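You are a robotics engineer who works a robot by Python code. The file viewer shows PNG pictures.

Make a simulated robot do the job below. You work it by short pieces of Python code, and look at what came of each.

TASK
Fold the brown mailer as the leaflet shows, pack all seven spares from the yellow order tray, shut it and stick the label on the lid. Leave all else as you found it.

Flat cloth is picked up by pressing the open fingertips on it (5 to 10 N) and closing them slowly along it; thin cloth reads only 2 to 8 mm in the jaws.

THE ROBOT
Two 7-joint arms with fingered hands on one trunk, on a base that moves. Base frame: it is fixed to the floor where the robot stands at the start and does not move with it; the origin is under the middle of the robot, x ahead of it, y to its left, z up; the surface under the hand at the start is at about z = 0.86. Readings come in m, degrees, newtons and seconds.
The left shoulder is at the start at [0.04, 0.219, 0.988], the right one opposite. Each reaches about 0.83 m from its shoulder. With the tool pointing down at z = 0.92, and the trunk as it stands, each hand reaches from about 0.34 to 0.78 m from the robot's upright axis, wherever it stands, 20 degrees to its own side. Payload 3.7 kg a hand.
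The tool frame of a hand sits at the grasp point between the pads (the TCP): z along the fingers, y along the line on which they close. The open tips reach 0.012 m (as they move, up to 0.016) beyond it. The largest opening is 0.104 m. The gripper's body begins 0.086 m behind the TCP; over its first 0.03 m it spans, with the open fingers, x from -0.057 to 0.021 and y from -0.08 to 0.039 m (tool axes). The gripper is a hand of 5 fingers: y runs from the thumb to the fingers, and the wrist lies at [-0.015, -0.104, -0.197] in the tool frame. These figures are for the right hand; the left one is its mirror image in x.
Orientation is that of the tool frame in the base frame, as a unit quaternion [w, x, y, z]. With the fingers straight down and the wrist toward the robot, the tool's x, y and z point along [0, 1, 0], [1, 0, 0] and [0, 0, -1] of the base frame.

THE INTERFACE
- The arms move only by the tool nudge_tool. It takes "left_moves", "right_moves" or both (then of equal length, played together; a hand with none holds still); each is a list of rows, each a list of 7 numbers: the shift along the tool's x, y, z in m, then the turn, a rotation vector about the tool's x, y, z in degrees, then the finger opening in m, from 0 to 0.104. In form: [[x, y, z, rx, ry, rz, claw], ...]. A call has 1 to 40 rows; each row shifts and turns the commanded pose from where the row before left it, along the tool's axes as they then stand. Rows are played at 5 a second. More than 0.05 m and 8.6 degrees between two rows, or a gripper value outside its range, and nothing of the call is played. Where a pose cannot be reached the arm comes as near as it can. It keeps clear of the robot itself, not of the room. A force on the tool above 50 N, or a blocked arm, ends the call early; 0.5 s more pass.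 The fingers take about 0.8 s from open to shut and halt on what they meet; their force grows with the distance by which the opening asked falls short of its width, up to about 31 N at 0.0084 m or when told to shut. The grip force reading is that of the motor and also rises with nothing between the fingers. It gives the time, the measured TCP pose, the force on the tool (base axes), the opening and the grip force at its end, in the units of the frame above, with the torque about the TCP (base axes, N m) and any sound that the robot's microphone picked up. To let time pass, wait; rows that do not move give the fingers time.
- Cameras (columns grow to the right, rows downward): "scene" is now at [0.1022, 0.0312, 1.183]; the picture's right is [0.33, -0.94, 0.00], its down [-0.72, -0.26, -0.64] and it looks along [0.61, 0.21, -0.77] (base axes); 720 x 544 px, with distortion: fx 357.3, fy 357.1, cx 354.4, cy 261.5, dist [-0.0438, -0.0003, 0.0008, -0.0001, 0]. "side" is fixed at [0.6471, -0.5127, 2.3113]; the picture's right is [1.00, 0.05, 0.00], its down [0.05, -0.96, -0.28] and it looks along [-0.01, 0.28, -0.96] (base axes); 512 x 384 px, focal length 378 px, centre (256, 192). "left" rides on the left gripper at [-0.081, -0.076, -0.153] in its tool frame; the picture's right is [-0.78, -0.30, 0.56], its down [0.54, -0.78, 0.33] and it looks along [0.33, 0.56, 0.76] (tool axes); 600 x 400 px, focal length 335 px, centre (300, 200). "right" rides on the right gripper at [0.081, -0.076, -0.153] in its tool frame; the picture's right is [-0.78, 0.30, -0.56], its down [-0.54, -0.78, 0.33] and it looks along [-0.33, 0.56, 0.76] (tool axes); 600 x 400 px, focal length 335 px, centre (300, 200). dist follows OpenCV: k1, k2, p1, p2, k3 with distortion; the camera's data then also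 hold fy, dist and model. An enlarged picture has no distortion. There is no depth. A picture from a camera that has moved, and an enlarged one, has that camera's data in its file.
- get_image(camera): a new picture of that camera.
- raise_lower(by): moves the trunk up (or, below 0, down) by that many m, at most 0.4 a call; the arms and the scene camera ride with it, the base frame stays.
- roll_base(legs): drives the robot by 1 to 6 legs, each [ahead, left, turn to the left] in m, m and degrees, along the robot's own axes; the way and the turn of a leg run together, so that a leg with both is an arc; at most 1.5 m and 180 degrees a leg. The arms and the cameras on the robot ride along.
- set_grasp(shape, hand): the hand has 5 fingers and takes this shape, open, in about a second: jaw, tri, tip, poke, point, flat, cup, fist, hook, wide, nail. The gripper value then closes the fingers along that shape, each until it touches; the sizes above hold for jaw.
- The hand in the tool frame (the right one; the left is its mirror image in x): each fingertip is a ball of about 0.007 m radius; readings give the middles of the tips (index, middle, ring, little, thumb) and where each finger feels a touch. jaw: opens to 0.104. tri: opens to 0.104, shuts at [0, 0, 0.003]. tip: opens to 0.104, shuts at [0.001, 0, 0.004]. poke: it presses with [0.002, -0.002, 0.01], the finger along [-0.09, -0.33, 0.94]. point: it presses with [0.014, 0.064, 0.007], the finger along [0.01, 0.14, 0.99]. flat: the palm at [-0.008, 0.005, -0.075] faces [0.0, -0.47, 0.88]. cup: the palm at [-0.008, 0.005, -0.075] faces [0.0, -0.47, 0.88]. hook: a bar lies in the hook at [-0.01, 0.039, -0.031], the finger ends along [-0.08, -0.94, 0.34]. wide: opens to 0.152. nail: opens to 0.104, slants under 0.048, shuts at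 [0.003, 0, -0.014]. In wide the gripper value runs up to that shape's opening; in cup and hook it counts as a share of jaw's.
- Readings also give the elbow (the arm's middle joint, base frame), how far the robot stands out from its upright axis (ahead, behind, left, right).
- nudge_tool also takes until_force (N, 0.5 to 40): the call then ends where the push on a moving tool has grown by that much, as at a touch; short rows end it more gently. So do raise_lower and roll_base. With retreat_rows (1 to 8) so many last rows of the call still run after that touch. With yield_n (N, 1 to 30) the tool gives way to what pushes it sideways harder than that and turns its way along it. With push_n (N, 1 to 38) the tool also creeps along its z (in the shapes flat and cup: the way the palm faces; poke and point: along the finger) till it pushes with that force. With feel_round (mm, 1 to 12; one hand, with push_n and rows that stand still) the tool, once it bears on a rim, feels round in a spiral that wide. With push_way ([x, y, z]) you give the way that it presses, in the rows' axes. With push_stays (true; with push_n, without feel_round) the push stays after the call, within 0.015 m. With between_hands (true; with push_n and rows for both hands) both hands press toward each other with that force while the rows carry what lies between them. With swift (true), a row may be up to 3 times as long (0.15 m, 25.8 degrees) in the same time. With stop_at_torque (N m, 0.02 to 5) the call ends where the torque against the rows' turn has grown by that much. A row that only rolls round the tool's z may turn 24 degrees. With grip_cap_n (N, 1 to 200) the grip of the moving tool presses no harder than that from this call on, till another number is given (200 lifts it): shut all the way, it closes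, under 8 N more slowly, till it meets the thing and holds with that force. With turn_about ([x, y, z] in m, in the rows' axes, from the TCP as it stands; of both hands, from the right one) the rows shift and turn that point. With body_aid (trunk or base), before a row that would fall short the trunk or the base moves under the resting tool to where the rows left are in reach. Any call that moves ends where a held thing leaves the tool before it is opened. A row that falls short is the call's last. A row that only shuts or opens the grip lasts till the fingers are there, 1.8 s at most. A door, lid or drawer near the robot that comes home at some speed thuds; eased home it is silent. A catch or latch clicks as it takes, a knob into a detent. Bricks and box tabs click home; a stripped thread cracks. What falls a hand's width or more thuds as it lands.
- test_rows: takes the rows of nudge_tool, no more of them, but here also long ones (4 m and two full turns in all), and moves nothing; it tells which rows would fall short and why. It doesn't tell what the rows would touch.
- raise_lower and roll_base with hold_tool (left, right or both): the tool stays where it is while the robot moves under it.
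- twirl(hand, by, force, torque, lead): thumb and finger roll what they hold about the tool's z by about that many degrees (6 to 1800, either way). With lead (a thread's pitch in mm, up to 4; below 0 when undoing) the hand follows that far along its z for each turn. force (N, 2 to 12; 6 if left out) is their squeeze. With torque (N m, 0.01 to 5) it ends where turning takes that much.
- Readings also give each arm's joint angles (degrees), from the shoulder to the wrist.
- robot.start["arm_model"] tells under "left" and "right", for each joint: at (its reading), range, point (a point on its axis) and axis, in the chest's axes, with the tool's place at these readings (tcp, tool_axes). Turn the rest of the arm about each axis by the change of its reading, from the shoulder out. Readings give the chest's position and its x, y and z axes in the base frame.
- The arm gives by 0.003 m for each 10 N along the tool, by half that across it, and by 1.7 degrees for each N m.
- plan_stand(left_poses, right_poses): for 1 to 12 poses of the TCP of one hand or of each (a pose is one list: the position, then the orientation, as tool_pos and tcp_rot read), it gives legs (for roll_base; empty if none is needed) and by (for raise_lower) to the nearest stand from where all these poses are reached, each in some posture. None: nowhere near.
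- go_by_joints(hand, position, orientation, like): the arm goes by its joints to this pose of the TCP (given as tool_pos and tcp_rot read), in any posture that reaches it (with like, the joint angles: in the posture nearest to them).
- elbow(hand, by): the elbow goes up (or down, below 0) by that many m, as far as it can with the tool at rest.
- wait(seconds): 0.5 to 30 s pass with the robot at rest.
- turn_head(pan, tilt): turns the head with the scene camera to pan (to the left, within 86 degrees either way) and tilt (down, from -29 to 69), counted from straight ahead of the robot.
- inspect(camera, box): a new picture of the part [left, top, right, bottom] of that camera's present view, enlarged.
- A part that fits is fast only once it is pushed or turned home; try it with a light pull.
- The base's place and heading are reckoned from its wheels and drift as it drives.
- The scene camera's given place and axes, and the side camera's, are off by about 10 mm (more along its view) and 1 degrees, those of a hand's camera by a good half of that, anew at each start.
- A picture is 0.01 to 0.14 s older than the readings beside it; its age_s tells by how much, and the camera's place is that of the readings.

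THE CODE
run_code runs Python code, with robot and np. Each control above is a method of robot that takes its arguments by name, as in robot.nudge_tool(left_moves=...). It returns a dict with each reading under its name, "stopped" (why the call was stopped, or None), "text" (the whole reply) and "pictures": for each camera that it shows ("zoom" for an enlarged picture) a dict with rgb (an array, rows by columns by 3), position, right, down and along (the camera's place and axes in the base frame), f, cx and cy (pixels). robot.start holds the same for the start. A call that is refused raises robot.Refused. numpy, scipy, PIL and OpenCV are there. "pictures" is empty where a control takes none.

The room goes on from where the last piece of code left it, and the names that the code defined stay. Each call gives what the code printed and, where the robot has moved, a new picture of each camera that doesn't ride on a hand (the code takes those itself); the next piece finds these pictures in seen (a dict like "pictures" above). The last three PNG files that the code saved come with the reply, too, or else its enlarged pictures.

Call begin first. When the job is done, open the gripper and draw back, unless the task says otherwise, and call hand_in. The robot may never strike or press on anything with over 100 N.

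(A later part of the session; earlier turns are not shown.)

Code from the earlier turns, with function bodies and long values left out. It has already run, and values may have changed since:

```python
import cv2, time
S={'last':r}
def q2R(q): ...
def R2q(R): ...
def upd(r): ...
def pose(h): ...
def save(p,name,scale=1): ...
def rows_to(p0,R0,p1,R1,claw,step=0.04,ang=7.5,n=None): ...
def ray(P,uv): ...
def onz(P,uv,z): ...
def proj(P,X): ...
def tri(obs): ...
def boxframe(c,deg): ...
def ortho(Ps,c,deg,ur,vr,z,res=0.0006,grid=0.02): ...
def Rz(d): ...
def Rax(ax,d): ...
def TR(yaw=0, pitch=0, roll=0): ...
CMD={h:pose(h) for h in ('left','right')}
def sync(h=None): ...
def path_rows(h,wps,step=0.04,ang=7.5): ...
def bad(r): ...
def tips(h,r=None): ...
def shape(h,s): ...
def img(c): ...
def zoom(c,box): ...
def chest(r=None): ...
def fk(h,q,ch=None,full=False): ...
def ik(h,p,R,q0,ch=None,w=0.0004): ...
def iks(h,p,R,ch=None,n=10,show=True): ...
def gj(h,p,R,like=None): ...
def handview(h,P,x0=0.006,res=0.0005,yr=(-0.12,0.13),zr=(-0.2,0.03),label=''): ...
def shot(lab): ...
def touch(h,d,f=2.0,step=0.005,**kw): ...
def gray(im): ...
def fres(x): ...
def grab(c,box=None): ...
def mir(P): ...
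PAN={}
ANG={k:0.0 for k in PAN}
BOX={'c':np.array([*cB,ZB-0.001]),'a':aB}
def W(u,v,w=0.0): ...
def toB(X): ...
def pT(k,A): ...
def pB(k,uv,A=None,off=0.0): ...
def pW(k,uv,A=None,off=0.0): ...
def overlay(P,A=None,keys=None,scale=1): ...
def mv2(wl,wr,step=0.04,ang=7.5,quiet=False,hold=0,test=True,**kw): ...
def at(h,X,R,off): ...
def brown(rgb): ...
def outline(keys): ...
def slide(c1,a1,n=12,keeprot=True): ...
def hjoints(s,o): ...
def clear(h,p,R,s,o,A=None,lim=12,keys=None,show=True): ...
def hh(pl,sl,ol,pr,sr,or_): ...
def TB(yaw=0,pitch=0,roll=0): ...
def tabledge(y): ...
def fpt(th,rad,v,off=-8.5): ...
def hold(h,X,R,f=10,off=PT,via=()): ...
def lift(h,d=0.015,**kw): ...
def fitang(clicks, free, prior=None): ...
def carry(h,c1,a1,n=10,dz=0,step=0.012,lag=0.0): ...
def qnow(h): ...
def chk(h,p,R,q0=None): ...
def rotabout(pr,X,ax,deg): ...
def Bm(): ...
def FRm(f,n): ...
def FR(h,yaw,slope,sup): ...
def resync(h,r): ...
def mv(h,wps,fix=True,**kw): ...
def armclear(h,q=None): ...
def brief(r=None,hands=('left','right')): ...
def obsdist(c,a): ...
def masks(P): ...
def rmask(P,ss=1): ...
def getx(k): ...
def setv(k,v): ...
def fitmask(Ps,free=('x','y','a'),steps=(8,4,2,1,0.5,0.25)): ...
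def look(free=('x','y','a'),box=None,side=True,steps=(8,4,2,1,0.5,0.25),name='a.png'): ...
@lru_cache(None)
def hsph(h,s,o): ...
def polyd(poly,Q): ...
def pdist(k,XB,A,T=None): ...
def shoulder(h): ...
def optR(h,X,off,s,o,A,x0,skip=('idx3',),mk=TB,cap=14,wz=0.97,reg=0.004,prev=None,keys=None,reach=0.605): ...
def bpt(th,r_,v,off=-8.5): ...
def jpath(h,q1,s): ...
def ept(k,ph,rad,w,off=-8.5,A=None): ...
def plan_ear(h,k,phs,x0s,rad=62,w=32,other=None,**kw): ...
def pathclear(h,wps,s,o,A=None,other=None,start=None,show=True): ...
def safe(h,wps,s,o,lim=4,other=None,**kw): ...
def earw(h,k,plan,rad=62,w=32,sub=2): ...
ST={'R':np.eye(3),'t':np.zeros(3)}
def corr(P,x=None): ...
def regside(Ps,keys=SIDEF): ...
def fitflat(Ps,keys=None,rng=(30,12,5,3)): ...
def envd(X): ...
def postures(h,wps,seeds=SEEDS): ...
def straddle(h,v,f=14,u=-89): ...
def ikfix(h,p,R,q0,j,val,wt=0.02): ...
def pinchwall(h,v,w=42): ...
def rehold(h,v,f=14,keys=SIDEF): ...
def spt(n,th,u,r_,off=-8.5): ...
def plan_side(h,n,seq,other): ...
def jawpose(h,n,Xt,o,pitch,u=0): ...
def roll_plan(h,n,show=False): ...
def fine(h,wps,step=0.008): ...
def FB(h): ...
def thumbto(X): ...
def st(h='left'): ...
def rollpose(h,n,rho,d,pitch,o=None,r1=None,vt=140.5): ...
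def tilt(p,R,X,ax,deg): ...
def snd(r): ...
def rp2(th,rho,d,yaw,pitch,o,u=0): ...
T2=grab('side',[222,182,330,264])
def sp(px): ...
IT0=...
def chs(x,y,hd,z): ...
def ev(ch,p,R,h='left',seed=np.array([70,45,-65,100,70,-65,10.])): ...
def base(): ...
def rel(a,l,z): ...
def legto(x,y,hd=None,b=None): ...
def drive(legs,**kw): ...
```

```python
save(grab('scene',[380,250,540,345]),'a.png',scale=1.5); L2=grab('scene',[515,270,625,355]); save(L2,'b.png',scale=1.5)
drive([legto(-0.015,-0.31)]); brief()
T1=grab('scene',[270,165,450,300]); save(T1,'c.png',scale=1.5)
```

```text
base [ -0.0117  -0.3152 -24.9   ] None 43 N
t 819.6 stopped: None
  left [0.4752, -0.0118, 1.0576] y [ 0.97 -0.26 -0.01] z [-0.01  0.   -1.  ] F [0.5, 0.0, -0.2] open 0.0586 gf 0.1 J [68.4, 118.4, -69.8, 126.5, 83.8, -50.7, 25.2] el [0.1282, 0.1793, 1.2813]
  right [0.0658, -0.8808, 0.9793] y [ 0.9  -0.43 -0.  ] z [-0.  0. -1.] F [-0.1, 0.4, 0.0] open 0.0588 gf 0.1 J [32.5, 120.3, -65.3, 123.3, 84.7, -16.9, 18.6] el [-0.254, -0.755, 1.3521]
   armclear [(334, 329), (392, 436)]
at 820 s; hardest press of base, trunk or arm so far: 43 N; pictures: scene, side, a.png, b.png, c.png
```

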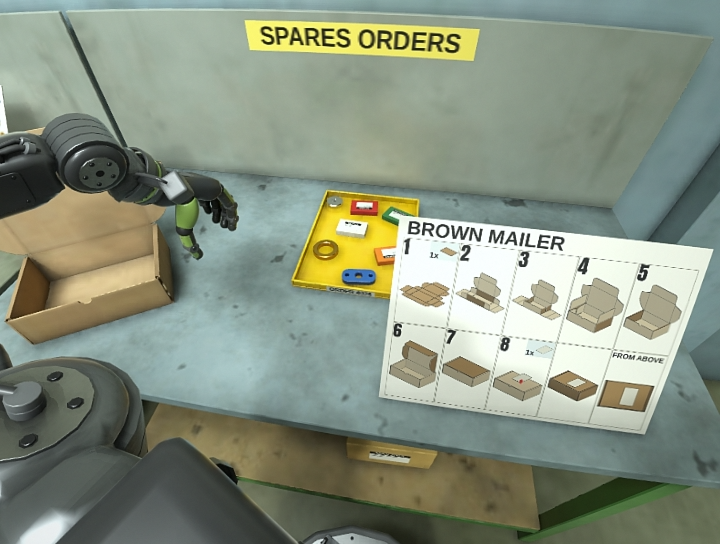

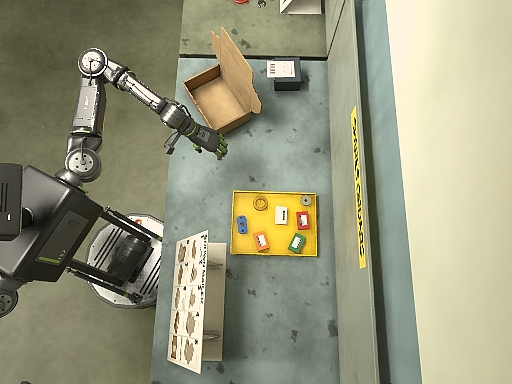

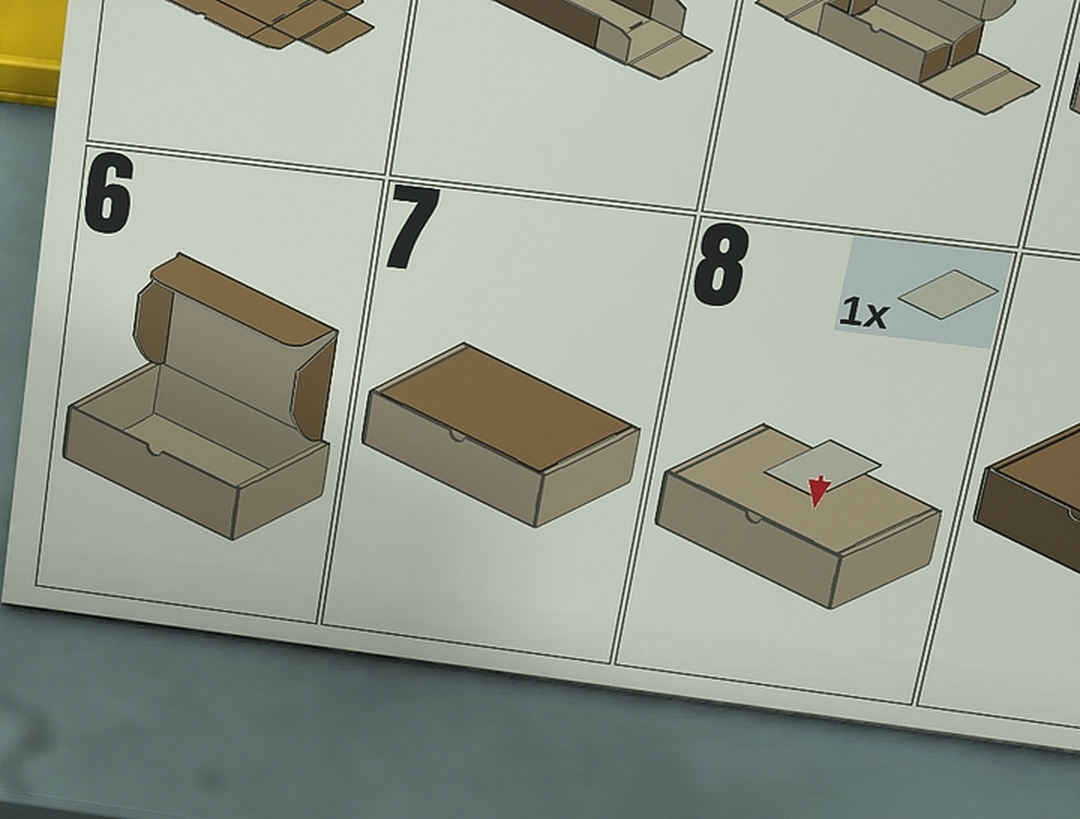

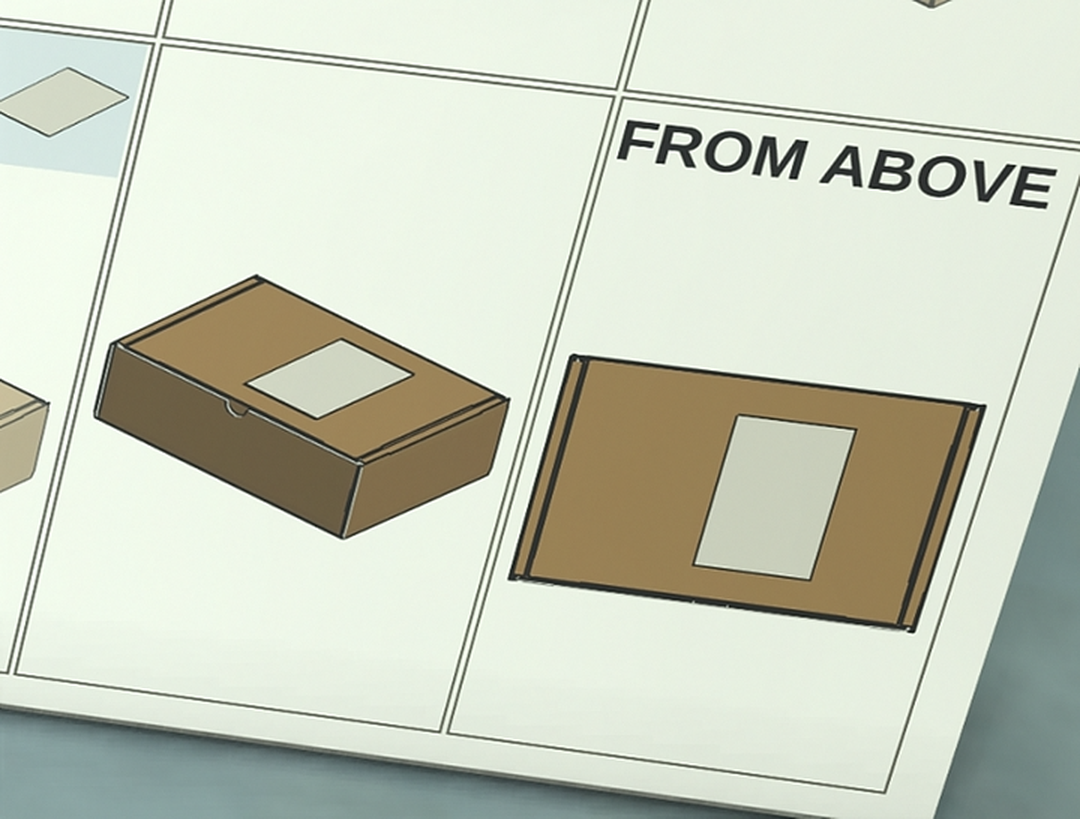

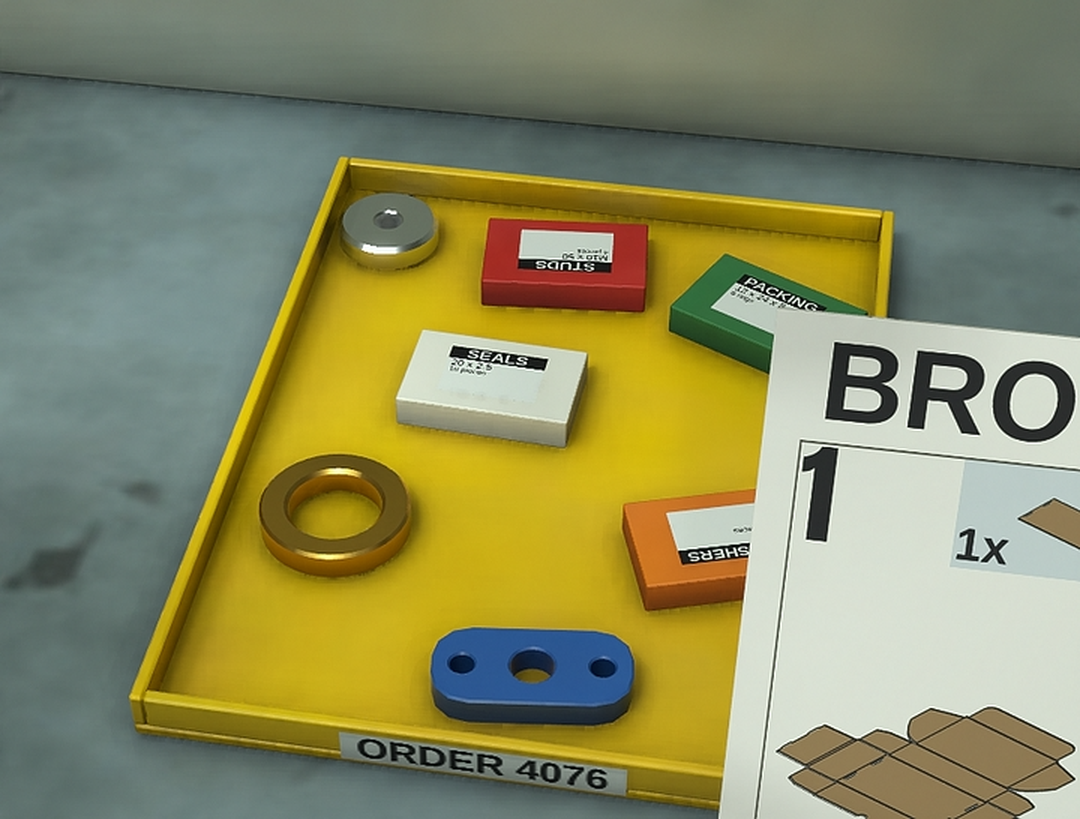

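```python
H=cv2.getPerspectiveTransform(np.float32([(571,354),(985,405),(914,632),(509,580)]),np.float32([(87,134),(87,-134),(-87,-134),(-87,134)]))
LP=cv2.perspectiveTransform(np.float32([[(738,414),(857,430),(811,581),(692,565)]]),H)[0]; print('label on lid (u,v)',LP.round(1),LP.mean(0).round(1))
s1=lambda p:(np.array(p,float)+0.5)/1.5-0.5; s2=lambda p:(np.array(p,float)+0.5)/1.6-0.5
def height(P,top,bot,zb):
    B=onz(P,bot,zb)[0]; d=ray(P,top)[0]; o=P['position']; t=((B-o)[:2]@d[:2])/(d[:2]@d[:2]); return (o+d*t)[2]-zb
print('tray rim',height(T1,s1((130,697)),s1((136,731)),0.861))
ZF=0.865
for k,a,b in (('white',(567,421),(566,447)),('red',(646,285),(644,311)),('green',(669,306),(669,331)),('orange',(643,581),(645,610)),('flange',(532,701),(532,722)),('ring',(335,555),(337,577)),('disc',(390,249),(391,270))): print(k,round(height(T1,s1(a),s1(b),ZF),4))
pairs=[((340,158),(710,83),0.881),((894,211),(717,547),0.881),((130,697),(89,65),0.881),((423,331),(496,187),0.882),((567,421),(401,313),0.882),((648,224),(663,348),0.882),((482,280),(561,225),0.882),((725,254),(635,414),0.882),((622,503),(321,363),0.882),((532,665),(156,317),0.877),((335,505),(293,158),0.877),((390,218),(633,137),0.877)]
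A_=np.array([onz(T1,s1(a),z)[0] for a,b,z in pairs]); B_=np.array([onz(T2,s2(b),z)[0] for a,b,z in pairs]); print(((A_-B_)[:,:2]*1000).round(1).tolist())
P=look(free=('x','y','a'),name='a.png',side=False)
```

```text
label on lid (u,v) [[ 58.2  18.1]
 [ 57.3 -59.3]
 [-58.6 -59.1]
 [-58.   19.5]] [ -0.3 -20.2]
tray rim 0.018360748350608636
white 0.0139
red 0.0141
green 0.0135
orange 0.0154
flange 0.0114
ring 0.0118
disc 0.0114
[[-4.9, 12.4], [-3.3, 9.0], [-1.8, 12.8], [-7.0, 11.8], [-3.2, 14.0], [-5.7, 12.7], [-3.7, 13.3], [-6.7, 12.4], [-4.9, 14.1], [-1.0, 12.6], [-1.9, 12.1], [0.5, 12.0]]
{'x': 467.2, 'y': 293.2, 'a': 33.6}
at 820 s; hardest press of base, trunk or arm so far: 43 N; pictures: a.png
```

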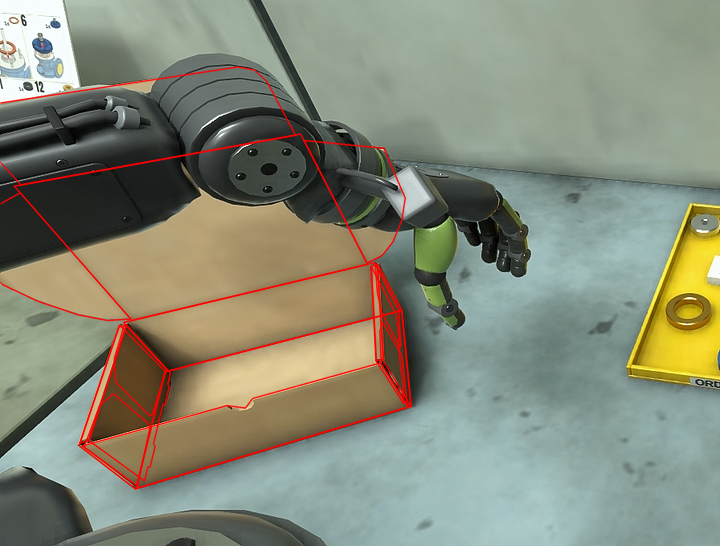

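```python
ST['t']=ST['t']+[-0.0015,0.0123,0]; T2=grab('side',[222,182,330,264])
IT={}
def rect(k,px,h):
    X=onz(T2,s2(px),ZF+h); c=X.mean(0); d=(X[1]-X[0]+X[2]-X[3])/2; l=(X[0]-X[3]+X[1]-X[2])/2
    IT[k]=dict(c=c,yaw=np.degrees(np.arctan2(-l[0],l[1])),w=np.linalg.norm(d),l=np.linalg.norm(l),h=h)
rect('white',[(410,181),(496,187),(488,319),(401,313)],0.014); rect('red',[(561,225),(649,218),(663,348),(573,355)],0.014)
rect('green',[(557,377),(635,414),(575,535),(497,498)],0.014); rect('orange',[(238,386),(321,363),(360,491),(277,514)],0.014)
hs=onz(T2,s2([(151,270),(160,364)]),0.877); l=hs[0]-hs[1]
IT['flange']=dict(c=hs.mean(0),yaw=np.degrees(np.arctan2(-l[0],l[1])),w=0.035,l=0.071,h=0.012)
IT['ring']=dict(c=onz(T2,s2((293,158)),0.877)[0],yaw=-10,w=0.056,l=0.056,h=0.012); IT['disc']=dict(c=onz(T2,s2((633,137)),0.877)[0],yaw=0,w=0.042,l=0.042,h=0.012)
for k,v in IT.items(): print(k,v['c'].round(4),round(v['yaw'],1),round(v['w'],4),round(v['l'],4))
TRAY=onz(T2,s2([(89,65),(710,83),(717,547),(66,529)]),0.879); print(TRAY.round(3))
upd(robot.raise_lower(by=-0.07)); sync('left'); sync('right'); brief()
for nm,wps in (('box',[(np.array([0.50,0.10,1.0]),TR(25)),(W(0,-72,125),TB(0)),(W(0,-72,15),TB(0))]),('box2',[(np.array([0.50,0.10,1.0]),TR(25)),(W(0,60,125),TB(0)),(W(0,60,15),TB(0))]),('white',[(IT['white']['c']+[0,0,0.08],TR(0)),(IT['white']['c'],TR(IT['white']['yaw']))]),('red',[(IT['red']['c']+[0,0,0.06],TR(0,3)),(IT['red']['c'],TR(IT['red']['yaw'],3))])):
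    print(nm,robot.test_rows(left_moves=path_rows('left',wps)[0])['text'].split('\n')[0][:300])
```

```text
white [ 0.749  -0.1871  0.879 ] -2.5 0.0457 0.0715
red [ 0.8348 -0.2034  0.879 ] 5.8 0.0471 0.0698
green [ 0.8117 -0.2937  0.879 ] -25.5 0.0441 0.0708
orange [ 0.6734 -0.29    0.879 ] 18.9 0.0446 0.0694
flange [ 0.5961 -0.2288  0.877 ] 8.1 0.035 0.071
ring [ 0.6652 -0.14    0.877 ] -10 0.056 0.056
disc [ 0.8463 -0.1213  0.877 ] 0 0.042 0.042
[[ 0.554 -0.093  0.879]
 [ 0.887 -0.09   0.879]
 [ 0.889 -0.338  0.879]
 [ 0.556 -0.341  0.879]]
t 821.0 stopped: None
  left [0.4731, -0.0111, 0.9887] y [ 0.96 -0.26 -0.  ] z [-0.  0. -1.] F [-0.6, 0.7, -0.4] open 0.0586 gf 0.0 J [68.2, 118.6, -69.5, 126.6, 84.0, -50.7, 25.2] el [0.1256, 0.1756, 1.2123]
  right [0.0634, -0.8815, 0.9112] y [ 0.9  -0.43  0.  ] z [ 0.  0. -1.] F [-0.3, 0.3, -0.5] open 0.0588 gf 0.0 J [32.6, 120.5, -65.2, 123.4, 84.8, -17.0, 18.6] el [-0.2569, -0.7591, 1.2792]
   armclear [(271, 309), (347, 407)]
box every row is in reach
box2 every row is in reach
white every row is in reach
red left hand would fall short: row 13 (row 13: the arm is stretched; short by 0.009 m and 1.0 degrees; the last pose is in reach with the trunk moved by -0.05 m; with body_aid the robot looks for a place from which the rows are in reach)
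at 821 s; hardest press of base, trunk or arm so far: 43 N; pictures: scene, side, 1199_zoom.png
```

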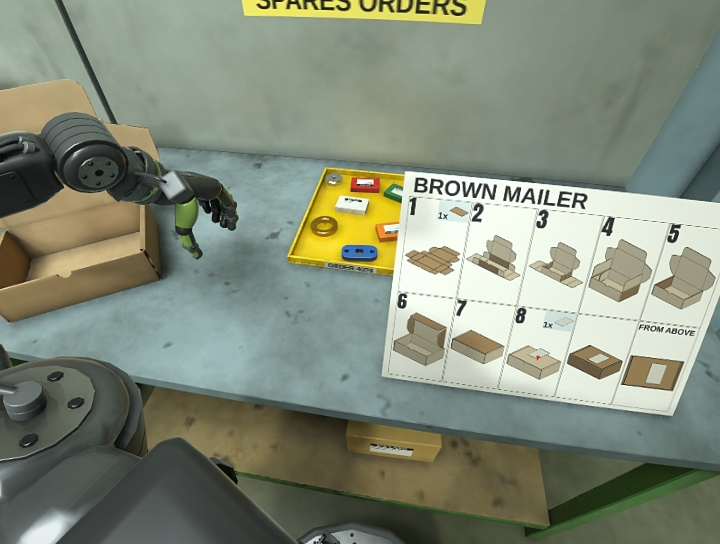

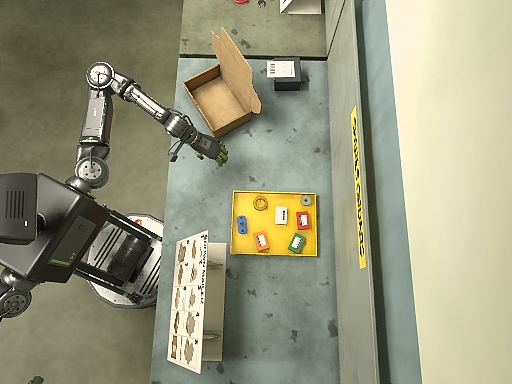

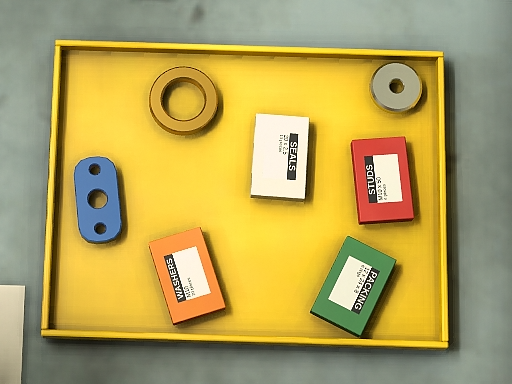

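```python
shape('left','tri'); sync('left')
def iov(P,keys,scale=1.5):
    im=cv2.resize(np.ascontiguousarray(P['rgb']),None,fx=scale,fy=scale,interpolation=cv2.INTER_CUBIC)
    for k in keys:
        v=IT[k]; R=Rz(v['yaw'])
        if k in ('ring','disc'): X=np.array([v['c']+[v['w']/2*np.cos(t),v['w']/2*np.sin(t),0] for t in np.linspace(0,6.283,24)])
        else: X=np.array([v['c']+R@[a*v['w']/2,b*v['l']/2,0] for a,b in ((-1,-1),(1,-1),(1,1),(-1,1))])
        if (((X-P['position'])@P['along'])<0.02).any(): continue
        uv=(proj(P,X)+0.5)*scale-0.5; cv2.polylines(im,[np.round(uv*16).astype(np.int32)],True,(255,0,255),1,cv2.LINE_AA,4)
    return im
def hover(k,dz=0.03,pit=1,o=None,via=()):
    v=IT[k]; o=o or v['w']+0.016; p=np.r_[v['c'][:2],ZF+0.0125]; R=TR(v['yaw'],pit)
    mv('left',list(via)+[(p+[0,0,0.07],R,o),(p+[0,0,dz],R,o)],quiet=True); brief(None,('left',))
    print('err',((pose('left')[0]-p)*1000).round(1)); Pl=grab('left'); S['Pl']=Pl; save(iov(Pl,IT),'a.png')
hover('white',via=[(np.array([0.60,-0.08,0.98]),TR(-5),0.06)])
print((np.array(S['last']['left_fingertips'])*1000).round(0).tolist())
```

```text
t 824.8 stopped: None
  left [0.7513, -0.1872, 0.9064] y [ 1.   -0.04  0.01] z [ 0.01  0.   -1.  ] F [-0.2, -0.7, -0.2] open 0.0627 gf 0.1 J [70.2, 51.3, -64.8, 66.6, 51.8, -63.2, 39.7] el [0.3999, -0.0054, 1.0879]
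   armclear [(167, 159)]
err [ 2.3 -0.1 28.9]
[[-9.0, 38.0, 4.0], [9.0, 38.0, 4.0], [24.0, -7.0, -55.0], [36.0, -8.0, -63.0], [0.0, -38.0, 4.0]]
at 825 s; hardest press of base, trunk or arm so far: 43 N; pictures: scene, side, a.png
```

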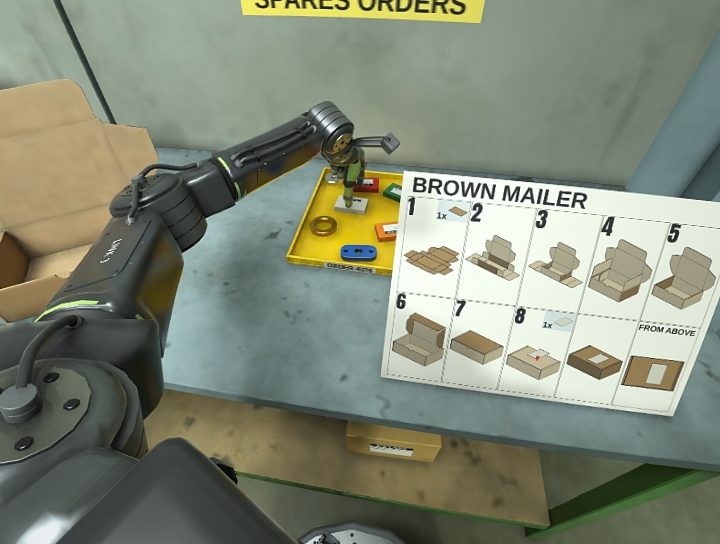

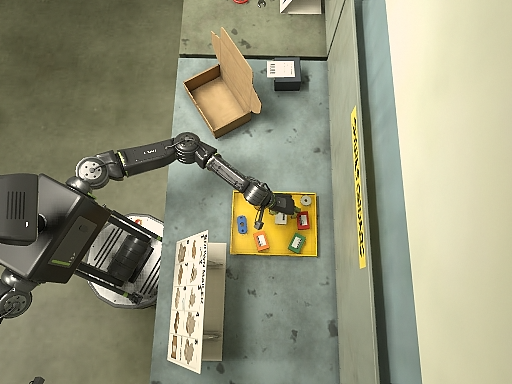

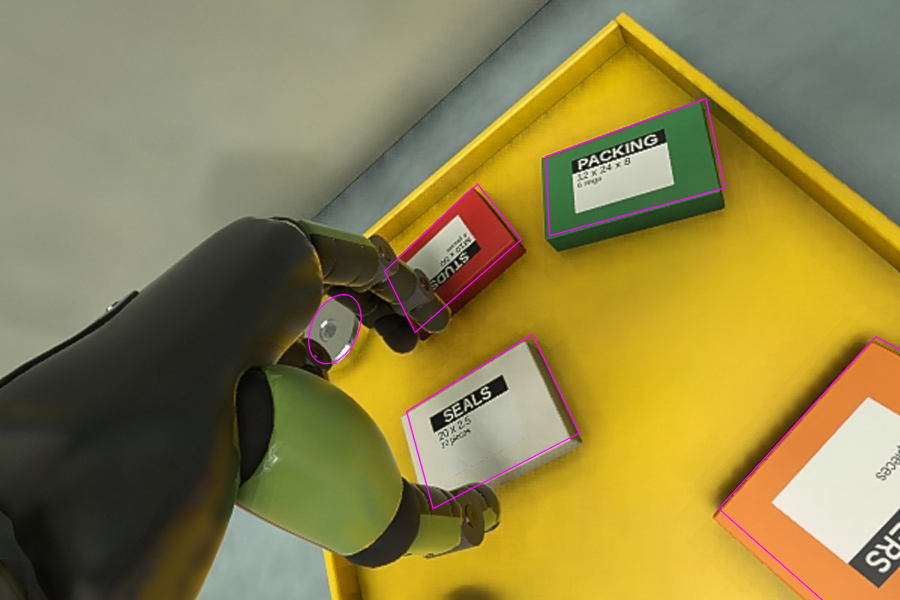

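```python
for v in IT.values(): v['c']=v['c']+[0,0.0025,0]
def servo(h,p,R=None,tol=0.0015,n=3):
    for i in range(n):
        e=np.array(p)-pose(h)[0]
        if np.linalg.norm(e)<tol: break
        rows,end,cl=path_rows(h,[(CMD[h][0]+e,R)],0.02); rows+=[[0,0,0,0,0,0,cl]]; upd(robot.nudge_tool(**{h+'_moves':rows})); CMD[h]=end
    return (pose(h)[0]-p)*1000
def grasp(k,cap=10):
    v=IT[k]; h='left'; p=np.r_[v['c'][:2],ZF+0.0125]
    sync(h); mv(h,[(p+[0,0,0.016],None)],quiet=True,fix=False); print('pre',servo(h,p+[0,0,0.016]).round(1)); sync(h)
    rows,end,cl=path_rows(h,[(CMD[h][0]+[0,0,-0.022],None)],0.004); r=upd(robot.nudge_tool(left_moves=rows,until_force=2.5)); sync(h)
    t=tips(h); print('touch',r['stopped'] and r['stopped'][:30],'tips z',t[[0,1,4],2].round(4),r['left_contact_force'],r.get('left_touch'))
    if t[[0,1,4],2].min()>ZF+0.011: raise RuntimeError('stopped high')
    mv(h,[(CMD[h][0]+[0,0,0.002],None)],quiet=True,fix=False)
    r=mv(h,[(None,None,v['w']-0.012)],hold=4,grip_cap_n=cap,quiet=True,fix=False); print('grip',r['left_opening'],r['left_finger_force'],r['left_contact_force'],'tips z',tips(h)[[0,1,4],2].round(4)); snd(r)
    sync(h); r=mv(h,[(CMD[h][0]+[0,0,0.04],None)],step=0.01,hold=2,quiet=True,fix=False); print('lifted',r['left_opening'],r['left_finger_force'],r.get('left_mean force'),r['stopped']); snd(r)
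    save(grab('left'),'a.png',scale=1.5)
grasp('white')
```

```text
pre [ 0.3 -0.2 -0.8]
touch stopped in row 6 (left hand):  tips z [0.8736 0.8743 0.8737] [-1.7, 0.1, 0.6] [None, None, None, None, [-0.0038, -0.0435, 0.0121]]
grip 0.0407 9.7 [0.1, 0.2, 0.3] tips z [0.8756 0.8754 0.8753]
lifted 0.0407 9.7 [-0.08, -0.1, 0.23] None
at 833 s; hardest press of base, trunk or arm so far: 43 N; pictures: scene, side, a.png
```

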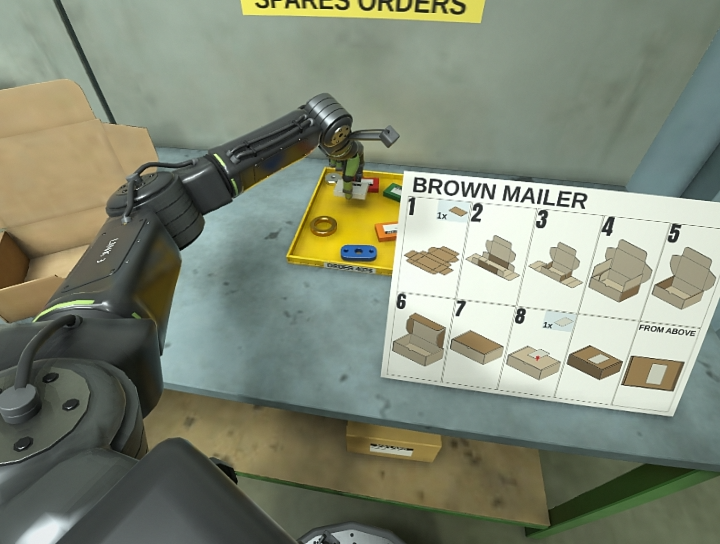

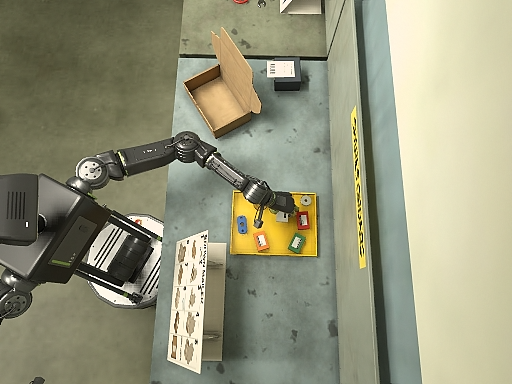

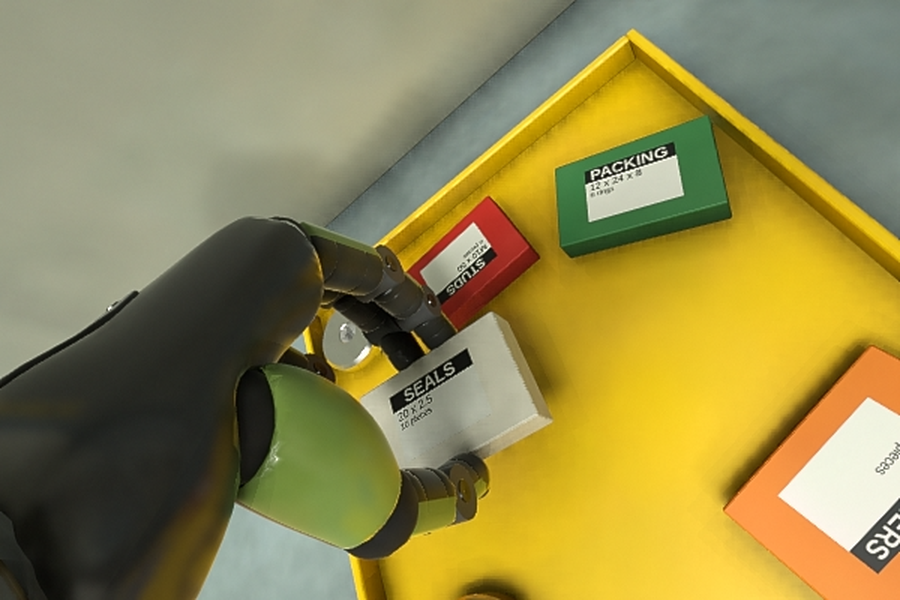

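```python
def overbox(u,v,yaw=0):
    h='left'; p=CMD[h][0]
    wps=[(np.r_[p[0]-0.05,max(p[1],-0.2),0.975],TR(0)),(np.array([0.57,-0.02,0.99]),TR(12)),(W(u-15,-150,128),TB(-8)),(W(u,v,125),TB(yaw))]
    r=mv(h,wps,step=0.03,quiet=True); brief(None,(h,)); snd(r)
def boxview(name='a.png'):
    Pl=grab('left'); save(overlay(Pl,keys=['base','front','back','inL','inR'],scale=1.5),name); return Pl
overbox(-17,-69); boxview(); print(toB(pose('left')[0]).round(1))
```

```text
t 838.0 stopped: None
  left [0.4898, 0.227, 0.9862] y [0.84 0.55 0.  ] z [ 0. -0. -1.] F [-0.5, 0.8, 0.2] open 0.0397 gf 10.0 J [65.9, 123.2, -75.1, 100.0, 76.0, -53.8, 46.3] el [0.1056, 0.1793, 1.2206]
  > left_touch: [[-0.0095, 0.022, 0.0038], [0.009, 0.0215, 0.0042], -, -, [-0.0013, -0.0228, 0.003]]
   armclear [(270, 319)]
[-17.9 -67.7 123.5]
at 838 s; hardest press of base, trunk or arm so far: 43 N; pictures: scene, side, a.png
```

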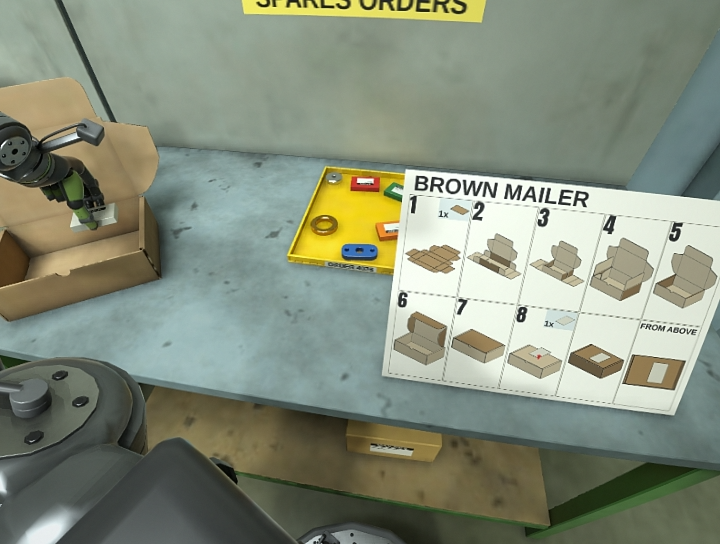

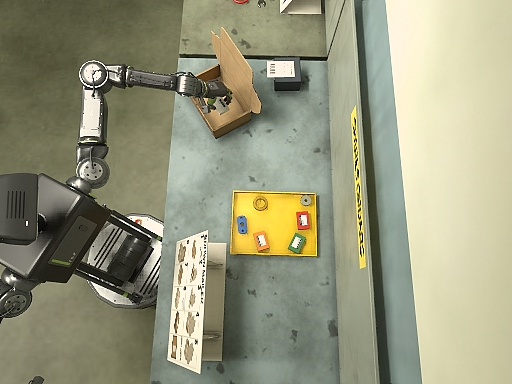

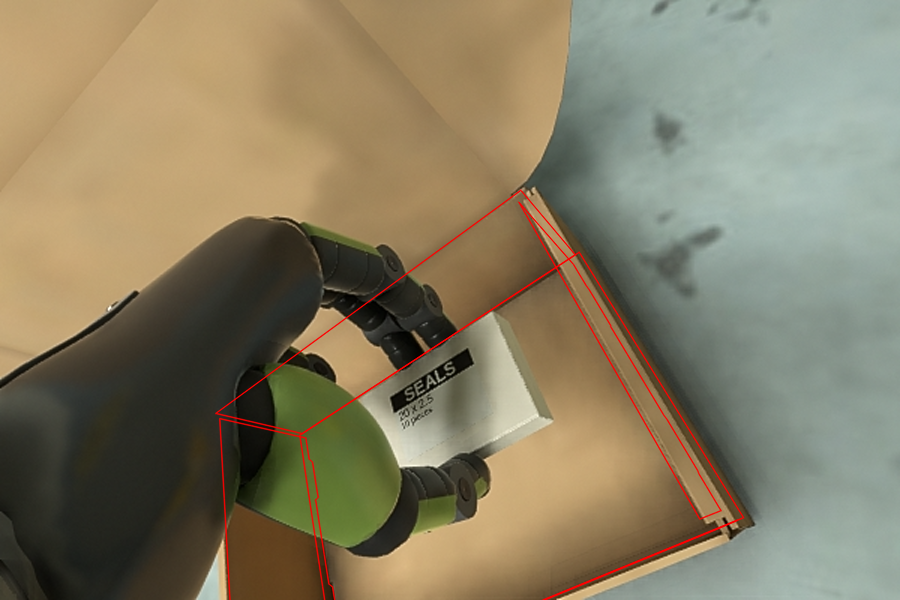

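```python
BOX['c']=W(-1.5,-2,0)
def put(u,v,wb,k):
    h='left'; o=IT[k]['w']+0.012
    mv(h,[(W(u,v,wb+28),None)],step=0.02,quiet=True,fix=False); print('pre',servo(h,W(u,v,wb+28),tol=0.002).round(1),S['last']['left_contact_force'],armclear(h)); sync(h)
    rows,end,cl=path_rows(h,[(CMD[h][0]+[0,0,-0.022],None)],0.004); r=upd(robot.nudge_tool(left_moves=rows,until_force=3)); sync(h); snd(r)
    print('down',bool(r['stopped']),toB(pose(h)[0]).round(1),r['left_contact_force'],r['left_opening'])
    r=mv(h,[(CMD[h][0]+[0,0,0.0005],None,o)],hold=2,quiet=True,fix=False); snd(r)
    r=mv(h,[(CMD[h][0]+[0,0,0.03],None,o),(W(u-5,v,125),None,o)],step=0.025,quiet=True,fix=False); snd(r); sync(h)
    boxview()
put(-17,-69,1.5,'white')
```

```text
pre [-0.5  1.1 -1.5] [0.6, -0.5, 0.5] (183, 318)
   >> ["stopped in row 6 (left hand): the force on the tool changed by as much as was asked; the commanded pose now lies on the row's line, as far along as the tool got"]
down True [-16.5 -69.6  14.1] [-0.6, 0.7, 0.8] 0.0395
at 845 s; hardest press of base, trunk or arm so far: 43 N; pictures: scene, side, a.png
```

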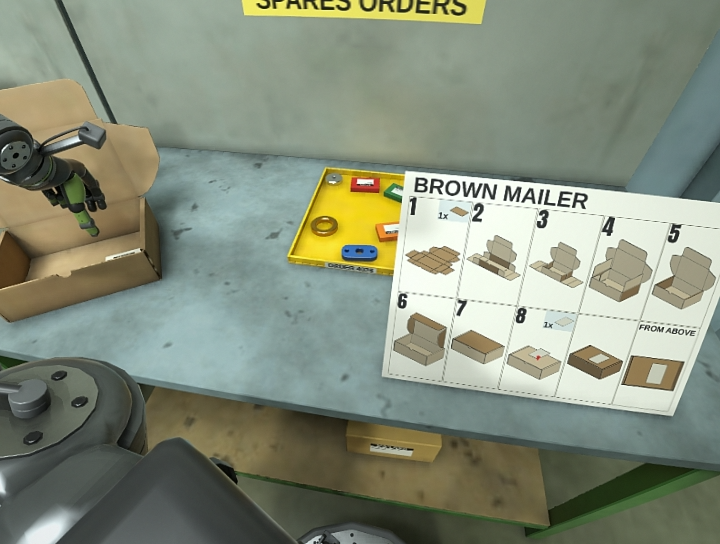

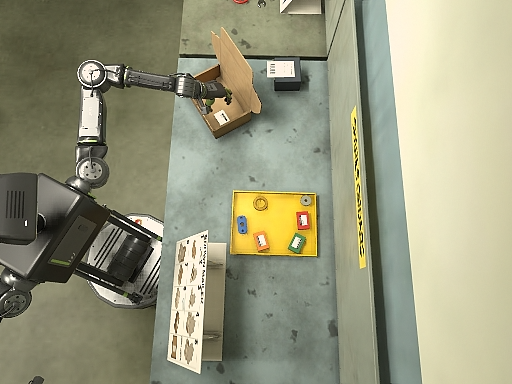

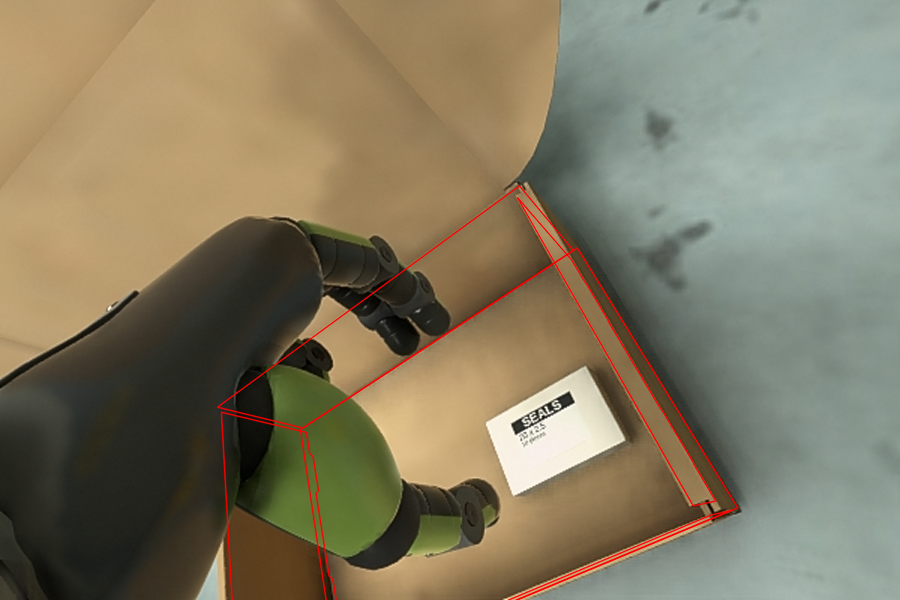

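```python
PACKED={'white':IT.pop('white')}
def back(o=0.06): return [(W(-30,-150,128),TB(-8),o),(np.array([0.57,-0.02,0.99]),TR(12),o)]
IT['ring']['yaw']=-5
hover('ring',via=back())
```

```text
t 848.2 stopped: None
  left [0.6658, -0.1386, 0.9051] y [ 1.   -0.09  0.01] z [ 0.01 -0.   -1.  ] F [-0.2, 0.4, 0.0] open 0.0707 gf 0.0 J [60.2, 70.1, -61.2, 93.6, 53.5, -63.5, 47.3] el [0.3414, 0.08, 1.0974]
   armclear [(177, 163)]
err [ 0.6 -1.1 27.6]
at 848 s; hardest press of base, trunk or arm so far: 43 N; pictures: scene, side, a.png
```

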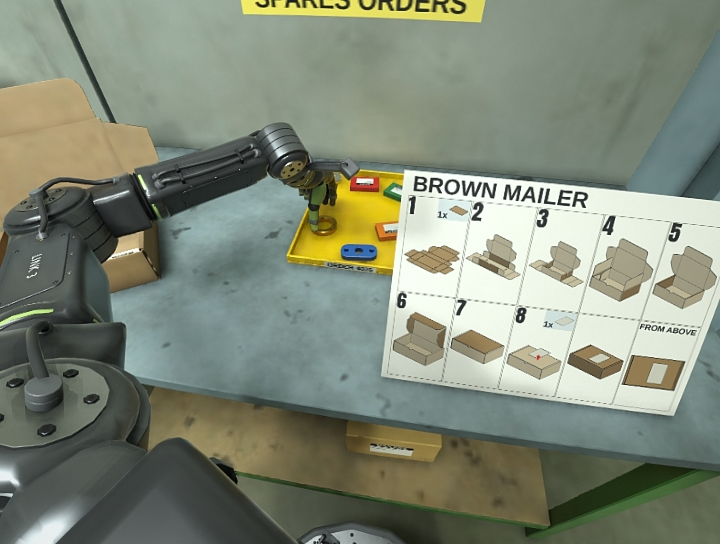

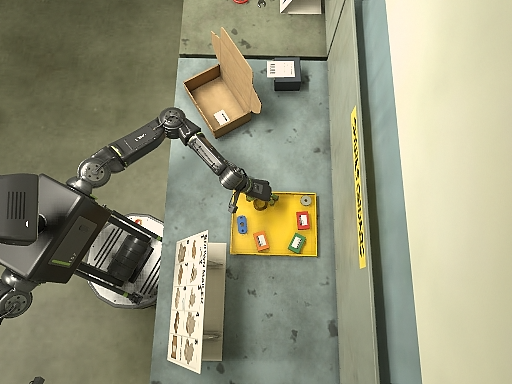

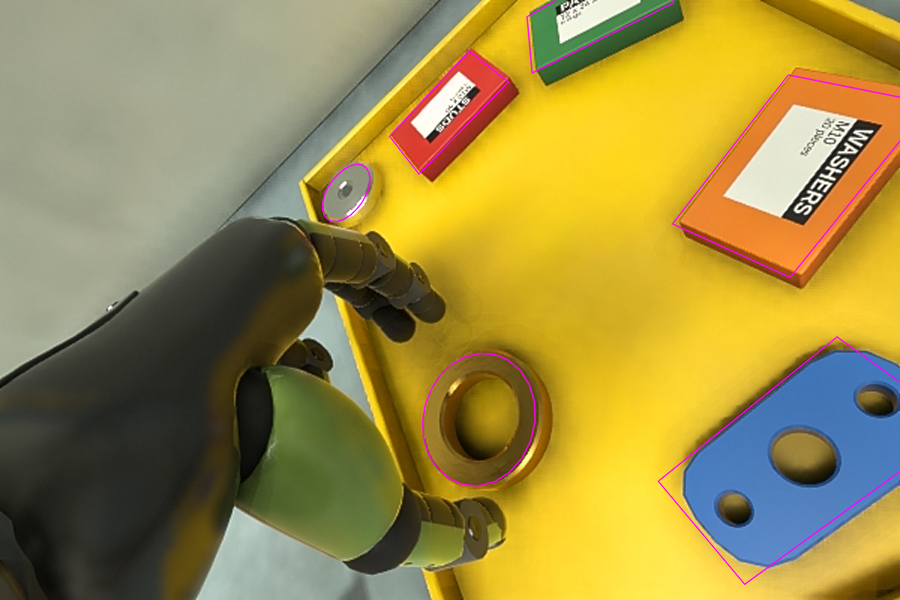

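```python
for v in IT.values(): v['c']=v['c']+[0,-0.001,0]
IT['flange']['c']=IT['flange']['c']+[0,-0.002,0]
def grasp(k,cap=10,up=0.001):
    v=IT[k]; h='left'; p=np.r_[v['c'][:2],ZF+0.0125]
    sync(h); mv(h,[(p+[0,0,0.016],None)],quiet=True,fix=False); print('pre',servo(h,p+[0,0,0.016]).round(1)); sync(h)
    rows,end,cl=path_rows(h,[(CMD[h][0]+[0,0,-0.022],None)],0.004); r=upd(robot.nudge_tool(left_moves=rows,until_force=2.5)); sync(h)
    t=tips(h); print('touch',bool(r['stopped']),'tips z',t[[0,1,4],2].round(4),r['left_contact_force'],r.get('left_touch'))
    if t[[0,1,4],2].min()>ZF+0.011: raise RuntimeError('stopped high')
    if up: mv(h,[(CMD[h][0]+[0,0,up],None)],quiet=True,fix=False)
    r=mv(h,[(None,None,v['w']-0.014)],hold=4,grip_cap_n=cap,quiet=True,fix=False); print('grip',r['left_opening'],r['left_finger_force'],r['left_contact_force'],'tips z',tips(h)[[0,1,4],2].round(4)); snd(r)
    sync(h); r=mv(h,[(CMD[h][0]+[0,0,0.025],None)],step=0.008,hold=3,quiet=True,fix=False); print('lifted',r['left_opening'],r['left_finger_force'],r.get('left_mean force'),r['stopped'],r.get('left_touch')); snd(r)
    save(grab('left'),'a.png',scale=1.5)
grasp('ring',cap=10,up=0)
```

```text
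pre [ 0.7 -0.5  0.1]
touch True tips z [0.874  0.8738 0.8735] [-0.8, 0.2, 0.4] None
grip 0.0506 9.3 [-0.3, 0.4, 0.8] tips z [0.8739 0.8735 0.8735]
lifted 0.0506 9.6 [0.24, 0.05, -1.65] None [[-0.008, 0.0273, 0.0037], [0.0072, 0.0273, 0.0039], None, None, [0.0005, -0.0302, 0.0035]]
at 856 s; hardest press of base, trunk or arm so far: 43 N; pictures: scene, side, a.png
```

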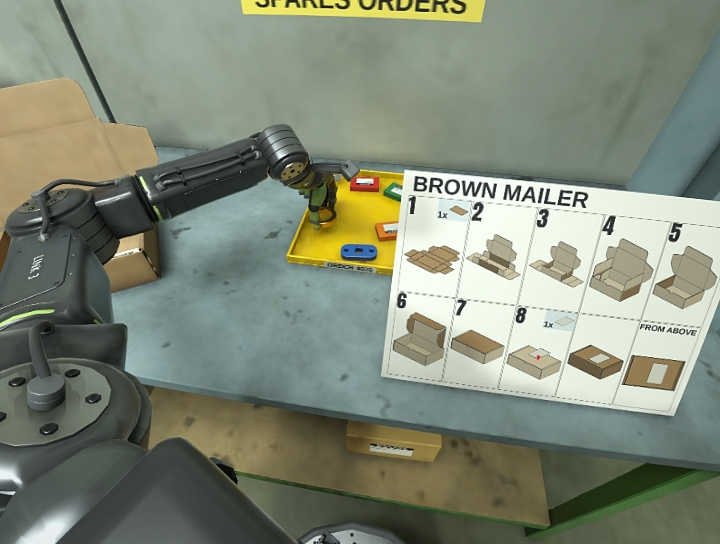

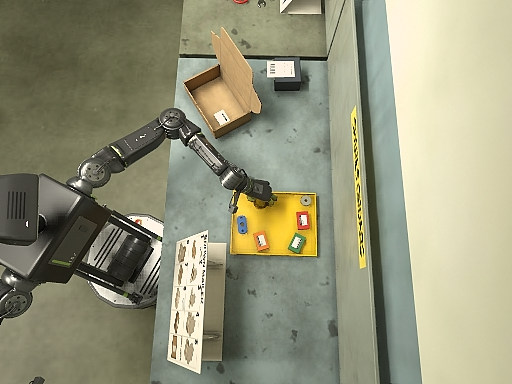

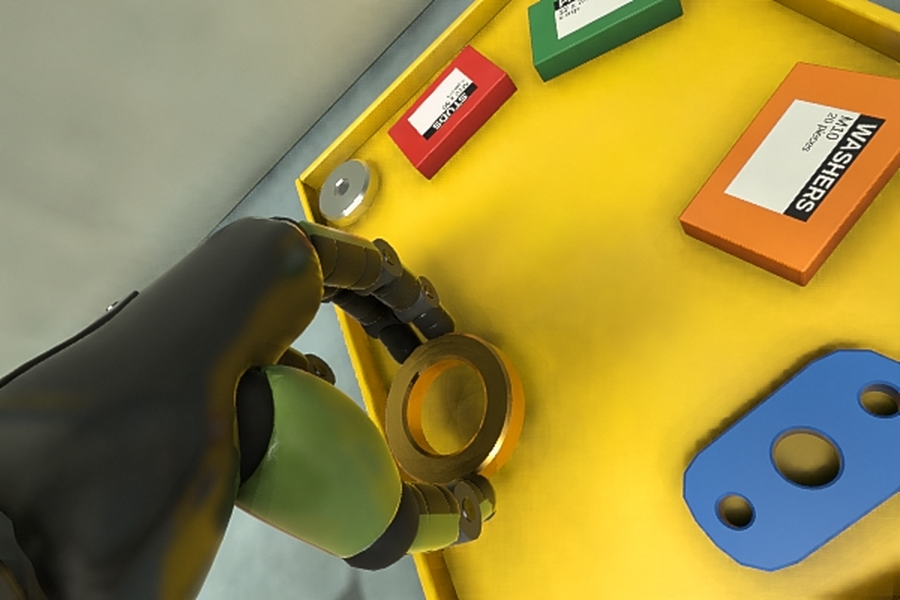

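```python
IT['ring']['w']=0.052
overbox(16,-2)
if S['last']['left_finger_force']>5: put(16,-2,1.5,'ring'); PACKED['ring']=IT.pop('ring')
```

```text
t 860.3 stopped: None
  left [0.4815, 0.2974, 0.9872] y [0.83 0.55 0.  ] z [ 0. -0. -1.] F [-0.7, -0.9, -1.8] open 0.0503 gf 9.5 J [66.0, 122.8, -78.3, 86.5, 85.1, -48.8, 30.9] el [0.1012, 0.1769, 1.2199]
  > left_touch: [[-0.0076, 0.0267, 0.003], [0.0063, 0.0277, 0.0037], -, -, [-0.0002, -0.0301, 0.0033]]
   armclear [(271, 319)]
pre [-0.3  0.8 -1.6] [-0.3, -1.1, -0.9] (182, 319)
   >> ["stopped in row 6 (left hand): the force on the tool changed by as much as was asked; the commanded pose now lies on the row's line, as far along as the tool got"]
down True [16.  -0.7 13.1] [0.3, 0.8, -2.0] 0.0504
at 868 s; hardest press of base, trunk or arm so far: 43 N; pictures: scene, side, a.png
```

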